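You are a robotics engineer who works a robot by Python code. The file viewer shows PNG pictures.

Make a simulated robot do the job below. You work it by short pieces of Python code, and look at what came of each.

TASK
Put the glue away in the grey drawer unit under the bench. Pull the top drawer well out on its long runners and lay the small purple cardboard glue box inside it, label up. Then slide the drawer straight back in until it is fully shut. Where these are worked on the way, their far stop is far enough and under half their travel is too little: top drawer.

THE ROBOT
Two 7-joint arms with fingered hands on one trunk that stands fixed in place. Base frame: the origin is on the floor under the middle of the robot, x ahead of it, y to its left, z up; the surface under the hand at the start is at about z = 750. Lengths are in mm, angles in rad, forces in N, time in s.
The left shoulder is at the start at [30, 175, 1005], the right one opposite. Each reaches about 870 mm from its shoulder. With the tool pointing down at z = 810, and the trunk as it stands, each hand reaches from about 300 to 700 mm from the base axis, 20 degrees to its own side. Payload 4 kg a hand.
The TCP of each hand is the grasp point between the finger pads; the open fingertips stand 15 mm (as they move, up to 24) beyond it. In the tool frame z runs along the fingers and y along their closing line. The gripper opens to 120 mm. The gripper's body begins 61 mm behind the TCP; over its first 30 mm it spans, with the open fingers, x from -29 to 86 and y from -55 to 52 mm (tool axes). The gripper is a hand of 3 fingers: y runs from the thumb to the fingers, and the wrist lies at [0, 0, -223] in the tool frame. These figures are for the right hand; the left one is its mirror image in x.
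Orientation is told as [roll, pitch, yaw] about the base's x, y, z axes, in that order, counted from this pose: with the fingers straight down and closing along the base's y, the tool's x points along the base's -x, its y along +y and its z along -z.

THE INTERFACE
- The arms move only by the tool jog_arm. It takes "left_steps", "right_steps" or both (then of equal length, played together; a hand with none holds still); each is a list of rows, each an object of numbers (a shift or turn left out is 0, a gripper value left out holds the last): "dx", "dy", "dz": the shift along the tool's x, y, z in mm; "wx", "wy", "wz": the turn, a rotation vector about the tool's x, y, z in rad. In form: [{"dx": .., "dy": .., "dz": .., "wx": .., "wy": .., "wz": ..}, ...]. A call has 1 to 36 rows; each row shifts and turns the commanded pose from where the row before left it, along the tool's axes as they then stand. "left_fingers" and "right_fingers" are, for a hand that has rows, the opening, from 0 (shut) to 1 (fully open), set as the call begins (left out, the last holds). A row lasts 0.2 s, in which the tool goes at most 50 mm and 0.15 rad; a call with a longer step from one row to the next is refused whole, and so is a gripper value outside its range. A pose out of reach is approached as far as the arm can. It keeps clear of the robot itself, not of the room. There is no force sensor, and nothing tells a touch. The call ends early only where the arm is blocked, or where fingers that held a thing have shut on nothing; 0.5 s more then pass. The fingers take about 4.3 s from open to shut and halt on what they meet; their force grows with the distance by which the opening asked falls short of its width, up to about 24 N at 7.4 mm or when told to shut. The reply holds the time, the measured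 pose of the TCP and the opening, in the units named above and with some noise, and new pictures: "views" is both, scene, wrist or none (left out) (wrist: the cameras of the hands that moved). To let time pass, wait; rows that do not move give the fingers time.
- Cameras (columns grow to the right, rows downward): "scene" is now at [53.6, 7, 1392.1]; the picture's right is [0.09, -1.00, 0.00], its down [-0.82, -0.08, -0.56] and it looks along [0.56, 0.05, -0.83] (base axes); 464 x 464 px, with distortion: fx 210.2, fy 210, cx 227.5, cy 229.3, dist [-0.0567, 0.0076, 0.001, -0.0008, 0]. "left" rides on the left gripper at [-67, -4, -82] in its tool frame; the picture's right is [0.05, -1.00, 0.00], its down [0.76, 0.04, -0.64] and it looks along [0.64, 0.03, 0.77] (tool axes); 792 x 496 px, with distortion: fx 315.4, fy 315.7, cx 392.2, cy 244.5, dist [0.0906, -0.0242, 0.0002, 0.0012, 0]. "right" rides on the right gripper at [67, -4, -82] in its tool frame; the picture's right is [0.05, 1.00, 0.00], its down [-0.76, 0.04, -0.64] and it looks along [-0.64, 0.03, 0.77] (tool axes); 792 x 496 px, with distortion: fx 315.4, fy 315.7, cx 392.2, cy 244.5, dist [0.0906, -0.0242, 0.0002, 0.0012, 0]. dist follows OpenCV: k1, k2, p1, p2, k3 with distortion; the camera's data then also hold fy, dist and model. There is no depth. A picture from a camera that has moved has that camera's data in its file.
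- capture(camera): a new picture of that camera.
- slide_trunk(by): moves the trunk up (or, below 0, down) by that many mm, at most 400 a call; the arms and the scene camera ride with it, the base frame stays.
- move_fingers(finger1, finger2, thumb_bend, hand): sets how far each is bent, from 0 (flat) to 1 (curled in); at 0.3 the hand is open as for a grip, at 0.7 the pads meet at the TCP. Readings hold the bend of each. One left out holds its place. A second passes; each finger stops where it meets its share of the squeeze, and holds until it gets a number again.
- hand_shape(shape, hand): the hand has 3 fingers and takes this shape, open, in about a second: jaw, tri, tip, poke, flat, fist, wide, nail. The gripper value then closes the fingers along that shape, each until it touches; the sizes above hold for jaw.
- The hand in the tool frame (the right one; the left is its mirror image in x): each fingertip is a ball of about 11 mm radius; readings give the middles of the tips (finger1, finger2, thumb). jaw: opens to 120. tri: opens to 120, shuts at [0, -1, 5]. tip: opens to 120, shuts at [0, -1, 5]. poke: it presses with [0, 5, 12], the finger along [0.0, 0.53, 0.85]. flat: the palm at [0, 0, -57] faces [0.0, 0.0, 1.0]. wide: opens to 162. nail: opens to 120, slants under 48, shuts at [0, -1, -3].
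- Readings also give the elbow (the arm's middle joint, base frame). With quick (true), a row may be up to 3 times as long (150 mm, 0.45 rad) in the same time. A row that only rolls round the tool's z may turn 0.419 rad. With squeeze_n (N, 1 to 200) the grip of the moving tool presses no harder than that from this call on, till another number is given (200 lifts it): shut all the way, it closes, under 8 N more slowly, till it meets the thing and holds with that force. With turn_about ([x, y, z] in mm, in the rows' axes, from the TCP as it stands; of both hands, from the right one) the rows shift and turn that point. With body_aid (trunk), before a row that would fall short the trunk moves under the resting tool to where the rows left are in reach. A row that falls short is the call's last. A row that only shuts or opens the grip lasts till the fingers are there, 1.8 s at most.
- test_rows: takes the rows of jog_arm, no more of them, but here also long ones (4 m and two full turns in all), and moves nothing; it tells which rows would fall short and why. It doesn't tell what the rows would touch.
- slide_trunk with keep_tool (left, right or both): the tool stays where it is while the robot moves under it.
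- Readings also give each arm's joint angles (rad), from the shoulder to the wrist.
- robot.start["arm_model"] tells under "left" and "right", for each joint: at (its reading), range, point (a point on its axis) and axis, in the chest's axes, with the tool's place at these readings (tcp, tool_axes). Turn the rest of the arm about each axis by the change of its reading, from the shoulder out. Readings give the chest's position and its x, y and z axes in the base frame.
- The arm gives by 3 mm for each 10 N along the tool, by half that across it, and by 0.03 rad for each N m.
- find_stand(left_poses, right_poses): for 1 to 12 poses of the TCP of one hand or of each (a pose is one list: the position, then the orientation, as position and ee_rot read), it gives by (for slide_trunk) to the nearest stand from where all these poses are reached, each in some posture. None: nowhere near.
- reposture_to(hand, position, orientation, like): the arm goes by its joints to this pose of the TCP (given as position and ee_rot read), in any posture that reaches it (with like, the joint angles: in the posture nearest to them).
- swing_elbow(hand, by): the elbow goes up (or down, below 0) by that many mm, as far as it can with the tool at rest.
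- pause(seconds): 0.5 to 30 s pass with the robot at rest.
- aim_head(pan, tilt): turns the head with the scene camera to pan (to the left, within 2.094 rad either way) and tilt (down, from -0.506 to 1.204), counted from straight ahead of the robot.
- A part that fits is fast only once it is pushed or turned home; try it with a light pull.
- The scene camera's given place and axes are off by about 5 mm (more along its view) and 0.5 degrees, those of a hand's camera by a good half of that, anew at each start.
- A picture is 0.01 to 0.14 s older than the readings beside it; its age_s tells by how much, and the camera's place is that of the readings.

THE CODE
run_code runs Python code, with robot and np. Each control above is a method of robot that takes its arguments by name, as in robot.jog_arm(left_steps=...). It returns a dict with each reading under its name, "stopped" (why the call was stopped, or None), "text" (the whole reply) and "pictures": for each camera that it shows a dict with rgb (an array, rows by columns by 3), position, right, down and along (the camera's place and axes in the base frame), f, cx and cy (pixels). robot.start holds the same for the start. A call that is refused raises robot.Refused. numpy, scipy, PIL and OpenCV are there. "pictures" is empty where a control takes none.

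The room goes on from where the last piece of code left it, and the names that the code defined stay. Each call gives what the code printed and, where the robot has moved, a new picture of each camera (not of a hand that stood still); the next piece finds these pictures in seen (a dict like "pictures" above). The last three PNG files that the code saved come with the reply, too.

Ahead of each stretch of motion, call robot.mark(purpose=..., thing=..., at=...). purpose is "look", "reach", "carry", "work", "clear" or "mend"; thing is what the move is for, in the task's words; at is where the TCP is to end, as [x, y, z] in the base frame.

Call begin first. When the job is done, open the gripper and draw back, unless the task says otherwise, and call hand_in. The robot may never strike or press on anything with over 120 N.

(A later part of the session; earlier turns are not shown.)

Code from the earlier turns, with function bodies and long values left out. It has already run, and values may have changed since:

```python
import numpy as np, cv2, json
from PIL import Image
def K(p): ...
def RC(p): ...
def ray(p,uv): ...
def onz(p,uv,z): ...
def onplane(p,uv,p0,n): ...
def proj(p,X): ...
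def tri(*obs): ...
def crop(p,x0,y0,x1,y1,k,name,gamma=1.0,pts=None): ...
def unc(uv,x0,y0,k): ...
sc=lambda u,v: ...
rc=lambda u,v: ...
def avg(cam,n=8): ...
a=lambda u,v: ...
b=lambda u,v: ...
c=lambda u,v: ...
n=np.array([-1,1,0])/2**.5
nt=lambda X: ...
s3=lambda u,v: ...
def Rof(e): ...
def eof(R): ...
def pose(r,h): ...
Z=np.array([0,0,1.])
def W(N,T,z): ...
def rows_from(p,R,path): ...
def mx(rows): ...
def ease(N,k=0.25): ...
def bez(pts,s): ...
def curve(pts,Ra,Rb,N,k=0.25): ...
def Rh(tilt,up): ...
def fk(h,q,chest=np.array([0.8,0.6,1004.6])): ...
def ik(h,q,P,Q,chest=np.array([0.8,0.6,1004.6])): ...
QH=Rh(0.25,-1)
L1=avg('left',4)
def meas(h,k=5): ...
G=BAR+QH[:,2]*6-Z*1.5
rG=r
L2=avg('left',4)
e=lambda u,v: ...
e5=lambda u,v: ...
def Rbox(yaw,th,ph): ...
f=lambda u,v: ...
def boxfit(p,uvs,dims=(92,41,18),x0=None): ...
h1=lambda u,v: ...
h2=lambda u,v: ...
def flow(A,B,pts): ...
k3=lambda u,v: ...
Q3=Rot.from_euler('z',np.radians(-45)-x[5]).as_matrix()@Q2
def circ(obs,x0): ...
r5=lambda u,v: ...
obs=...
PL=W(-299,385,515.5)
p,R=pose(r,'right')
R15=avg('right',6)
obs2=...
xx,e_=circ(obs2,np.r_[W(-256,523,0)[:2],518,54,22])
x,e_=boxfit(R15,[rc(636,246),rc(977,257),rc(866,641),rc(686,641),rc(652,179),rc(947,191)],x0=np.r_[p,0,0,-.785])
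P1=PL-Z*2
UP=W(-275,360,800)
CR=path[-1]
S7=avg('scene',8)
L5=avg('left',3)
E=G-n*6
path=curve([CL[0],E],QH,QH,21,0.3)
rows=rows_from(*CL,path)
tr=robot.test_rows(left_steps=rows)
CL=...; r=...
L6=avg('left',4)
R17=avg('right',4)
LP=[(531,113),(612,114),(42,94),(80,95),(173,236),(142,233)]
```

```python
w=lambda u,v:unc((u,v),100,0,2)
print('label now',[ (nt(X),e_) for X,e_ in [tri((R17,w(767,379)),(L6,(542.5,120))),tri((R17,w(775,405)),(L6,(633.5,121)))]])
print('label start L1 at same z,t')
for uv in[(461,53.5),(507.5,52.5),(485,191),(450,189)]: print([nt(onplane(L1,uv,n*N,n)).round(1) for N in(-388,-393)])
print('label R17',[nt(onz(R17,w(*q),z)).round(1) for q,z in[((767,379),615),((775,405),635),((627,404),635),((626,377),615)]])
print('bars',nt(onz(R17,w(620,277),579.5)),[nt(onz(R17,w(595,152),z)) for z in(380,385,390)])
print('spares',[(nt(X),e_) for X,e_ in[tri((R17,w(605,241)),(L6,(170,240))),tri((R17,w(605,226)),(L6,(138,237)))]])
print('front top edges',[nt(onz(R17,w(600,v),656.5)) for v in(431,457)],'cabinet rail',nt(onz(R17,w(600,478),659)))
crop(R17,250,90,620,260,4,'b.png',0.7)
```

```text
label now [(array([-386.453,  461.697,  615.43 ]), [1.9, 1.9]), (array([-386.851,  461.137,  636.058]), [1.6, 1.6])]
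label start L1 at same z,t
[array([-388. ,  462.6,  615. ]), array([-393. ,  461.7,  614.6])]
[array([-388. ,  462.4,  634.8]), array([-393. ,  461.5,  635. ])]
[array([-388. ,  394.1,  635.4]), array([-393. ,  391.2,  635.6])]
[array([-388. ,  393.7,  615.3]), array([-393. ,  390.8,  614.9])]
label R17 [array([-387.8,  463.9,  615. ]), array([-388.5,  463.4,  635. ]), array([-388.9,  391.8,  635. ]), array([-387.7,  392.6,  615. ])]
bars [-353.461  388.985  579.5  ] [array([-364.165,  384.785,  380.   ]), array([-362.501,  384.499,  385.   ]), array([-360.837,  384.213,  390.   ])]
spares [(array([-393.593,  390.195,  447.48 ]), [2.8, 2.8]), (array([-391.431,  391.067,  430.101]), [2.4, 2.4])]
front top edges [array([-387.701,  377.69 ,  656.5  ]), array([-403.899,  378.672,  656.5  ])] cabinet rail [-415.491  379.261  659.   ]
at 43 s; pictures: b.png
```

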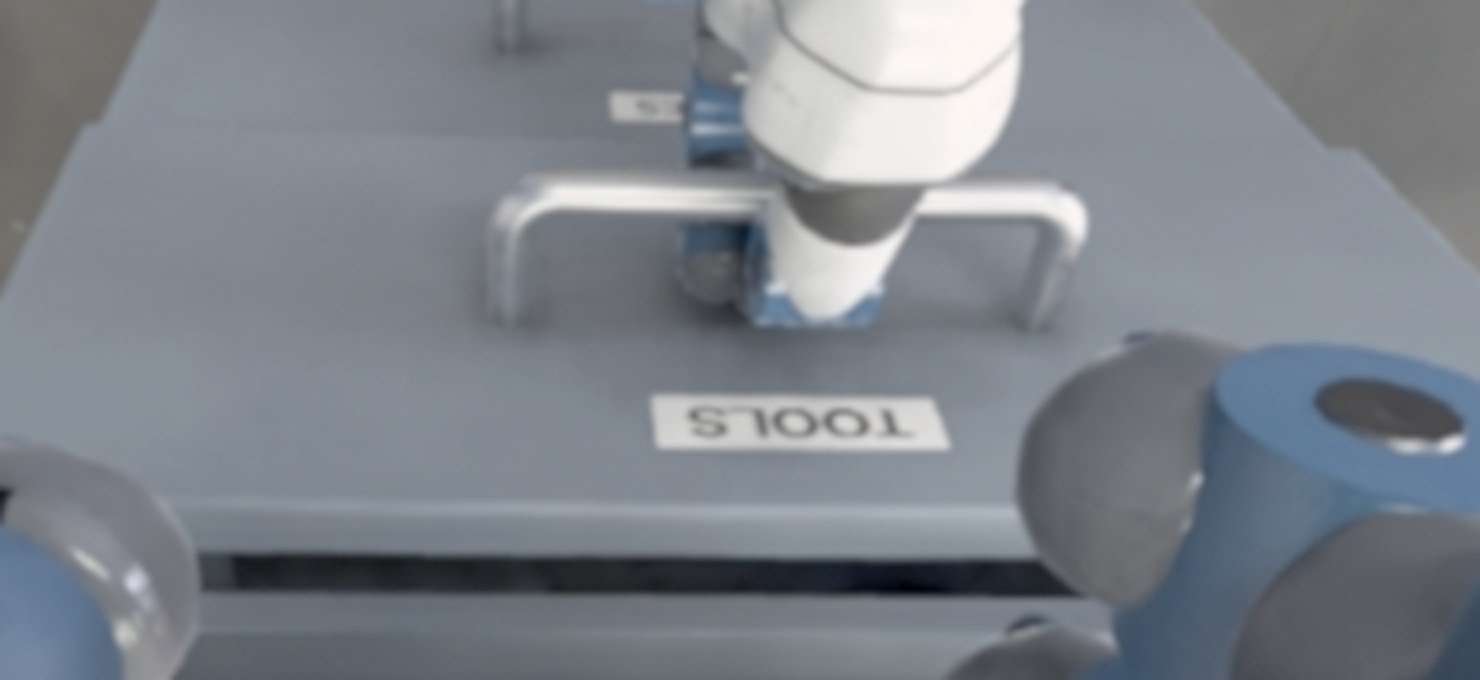

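```python
E2=E-n*11
path=[(E-n*d,QH) for d in(4,8,11)]
rows=rows_from(*CL,path);tr=robot.test_rows(left_steps=rows);print(tr['text'])
if 'every row' in tr['text']:
    robot.mark(purpose='work',thing='top drawer',at=[float(v) for v in E2])
    r=robot.jog_arm(left_steps=rows);CL=path[-1]
    print(r['stopped'],nt(pose(r,'left')[0]),nt(E2),r['left_ee_rot'],r['left_finger_gap'],r['left_fingertips'],r['chest position'])
L7=avg('left',4);R18=avg('right',4)
crop(R18,250,90,620,260,4,'b.png',0.7)
```

```text
every row is in reach
left fingertips at the last pose, as now bent (base frame): [[584.0, 40.0, 572.0], [563.0, 18.0, 572.0], [572.0, 30.0, 581.0]]
None [-377.171  425.537  574.3  ] [-381.313  425.5    576.516] [-1.328, 0.004, 0.785] 0.0 [[-16.2, 4.4, 5.2], [15.9, 3.8, 5.2], [0.1, -4.0, 1.0]] [1.2, 0.0, 1004.5]
at 43 s; pictures: scene, left, b.png
```

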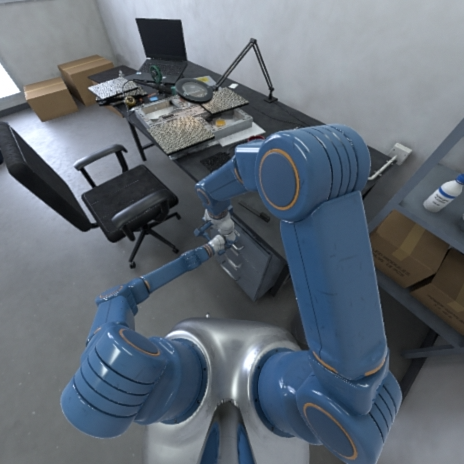

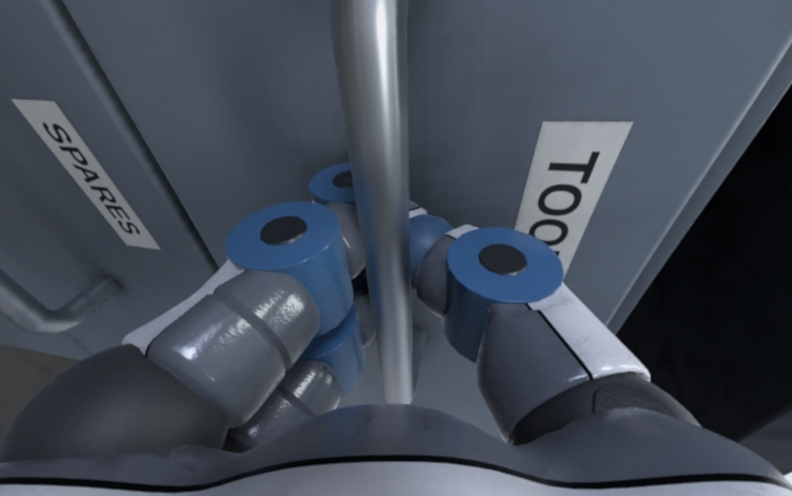

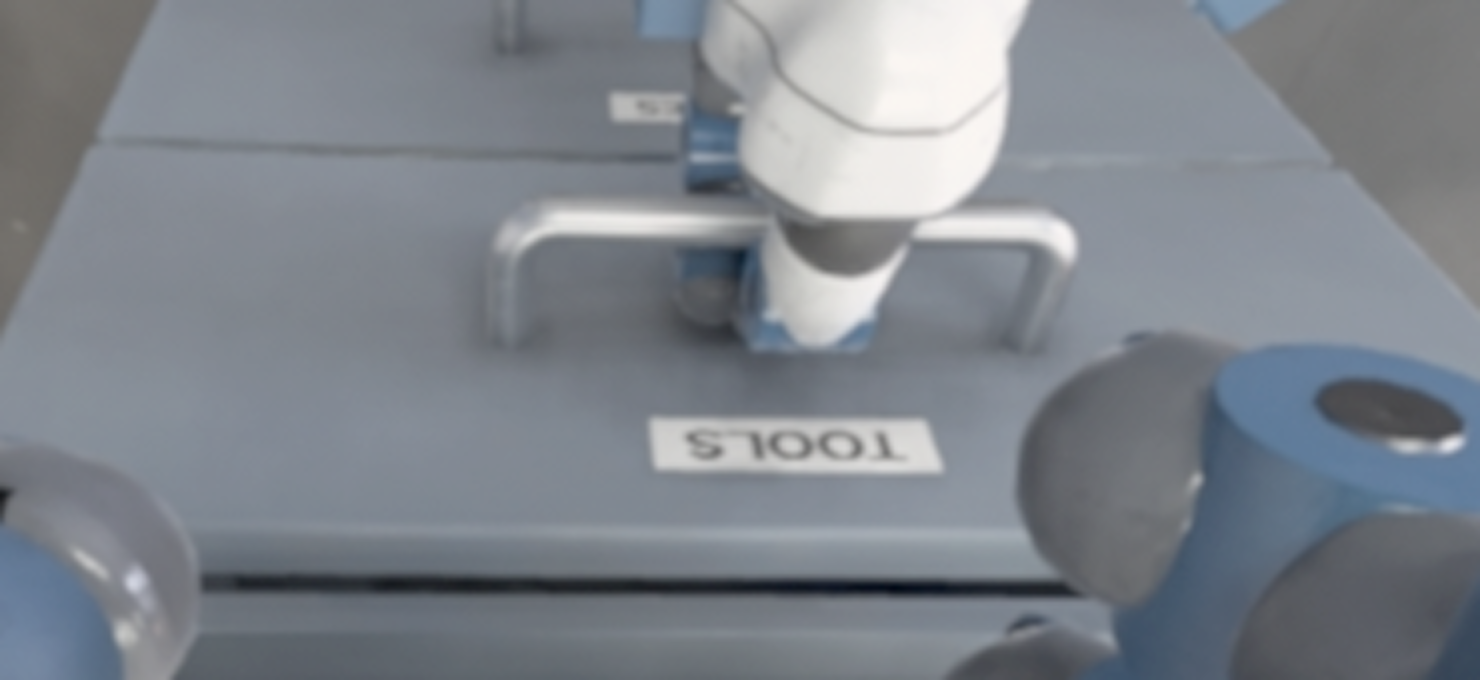

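```python
path=[(E2+n*d+Z*min(1.5,d*0.1),QH) for d in(2,4,6,8,10,12.5,15)]
OUT=path[-1][0]-QH[:,2]*140+Z*15
path+=curve([path[-1][0],path[-1][0]-QH[:,2]*80,OUT],QH,QH,8,0.35)
rows=rows_from(*CL,path);tr=robot.test_rows(left_steps=rows);print(mx(rows),tr['text'])
robot.mark(purpose='clear',thing='top drawer handle',at=[float(v) for v in OUT])
r=robot.jog_arm(left_steps=rows,left_fingers=0.8);CL=path[-1]
print(r['stopped'],nt(pose(r,'left')[0]),r['left_finger_gap'],r['right_finger_gap'])
L8=avg('left',4);R19=avg('right',4);S8=avg('scene',8)
print('label shift since seated (px)',flow(R18,R19,[(425,201),(450,201),(475,202),(378,150)]))
crop(R19,100,0,792,440,2,'b.png',0.7);crop(S8,0,0,464,330,3,'a.png',0.8)
```

```text
(np.float64(24.901356659728258), np.float64(9.755047093974621e-17)) every row is in reach
left fingertips at the last pose, as now bent (base frame): [[478.0, 147.0, 624.0], [456.0, 125.0, 624.0], [465.0, 137.0, 632.0]]
None [-229.456  426.032  630.   ] 96.1 64.9
label shift since seated (px) [[  0.438  -0.258]
 [  0.243  -0.324]
 [  0.273  -0.226]
 [461.227  -3.628]]
at 47 s; pictures: scene, left, b.png, a.png
```

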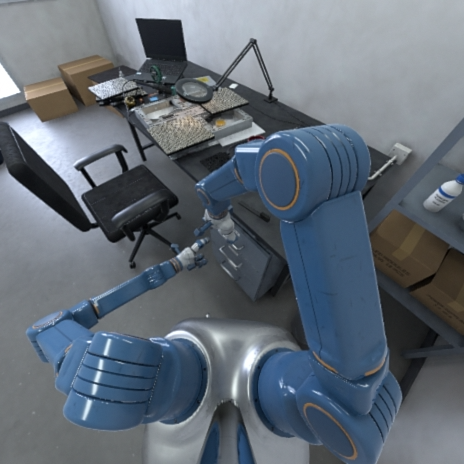

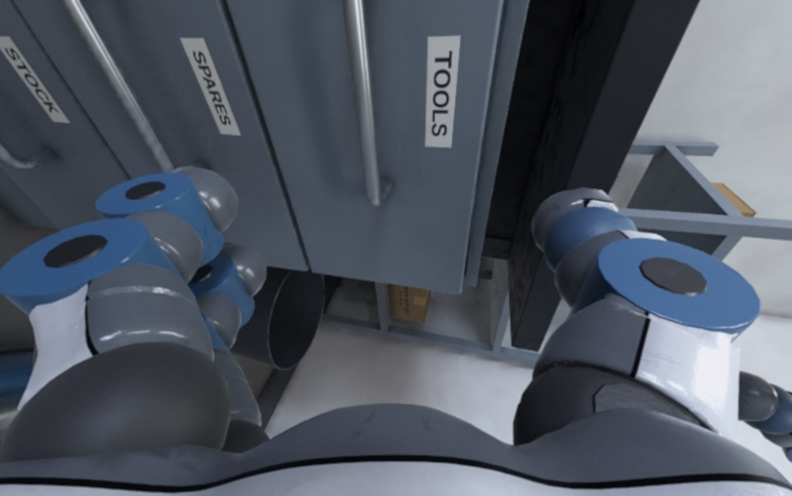

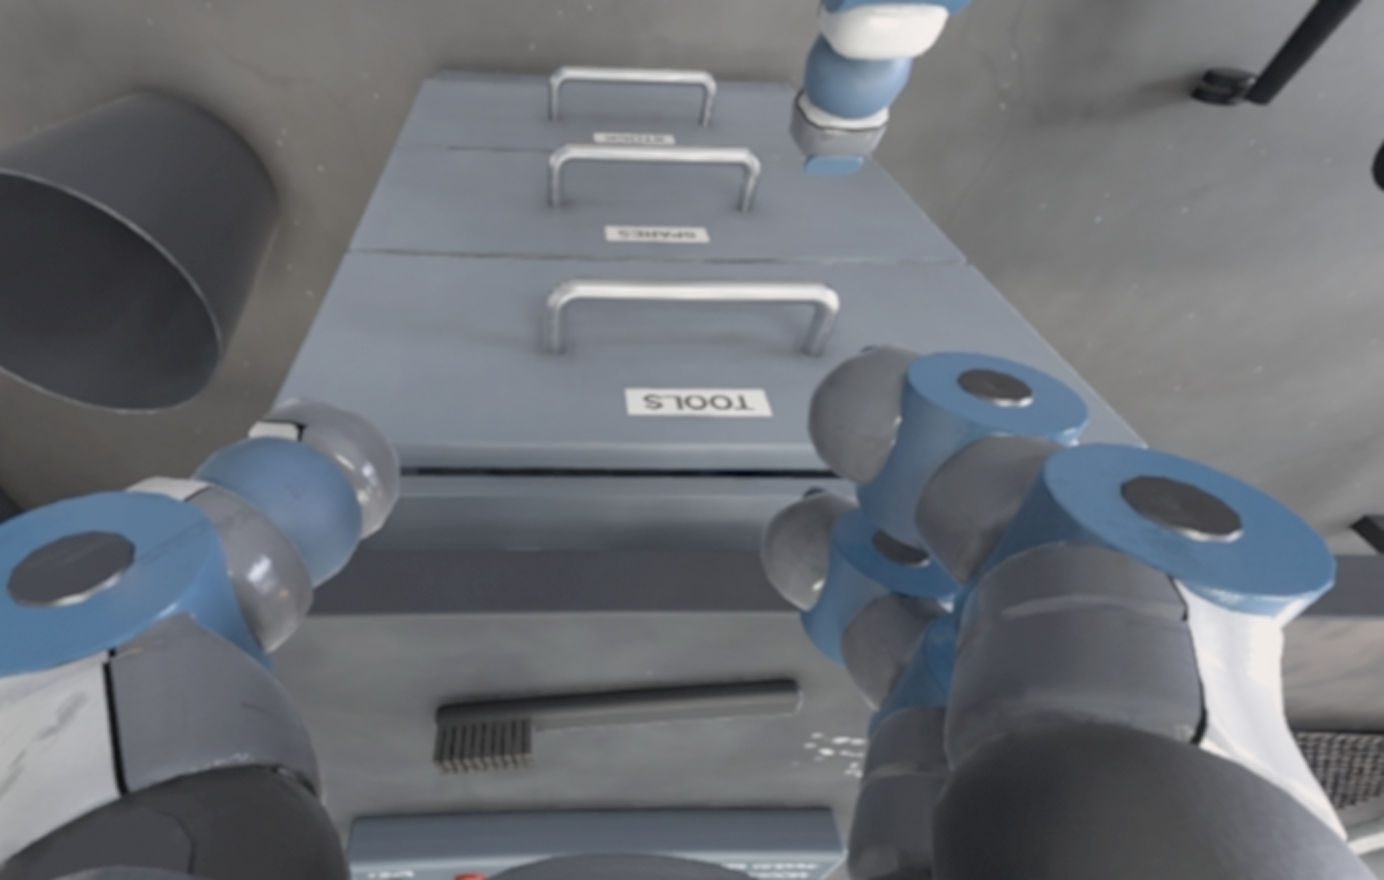

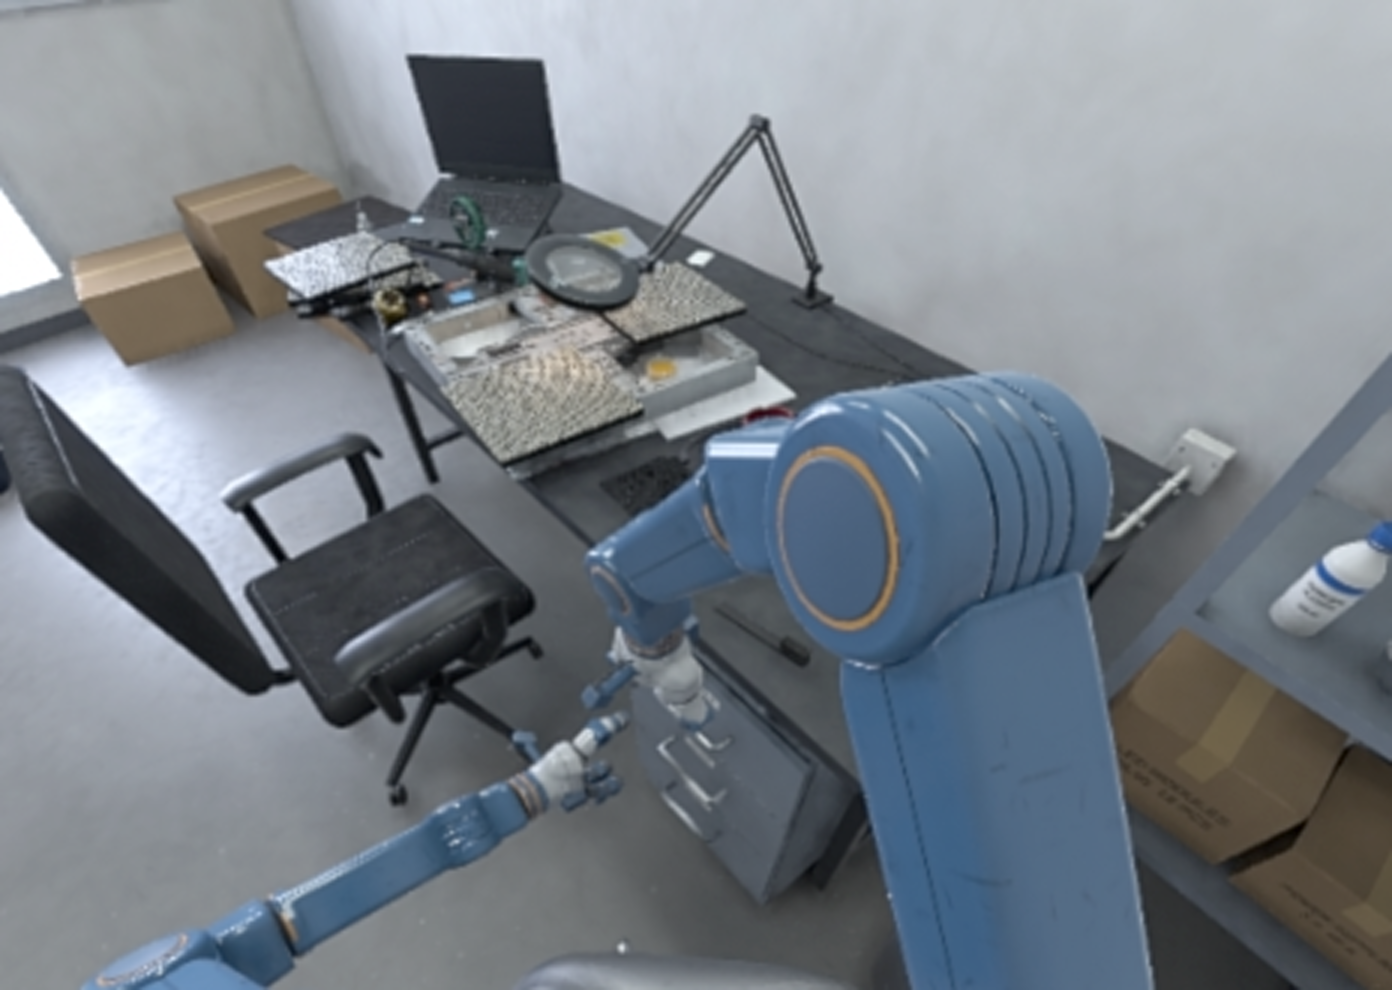

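Request:
hand_in()

```text
Handed in.
```

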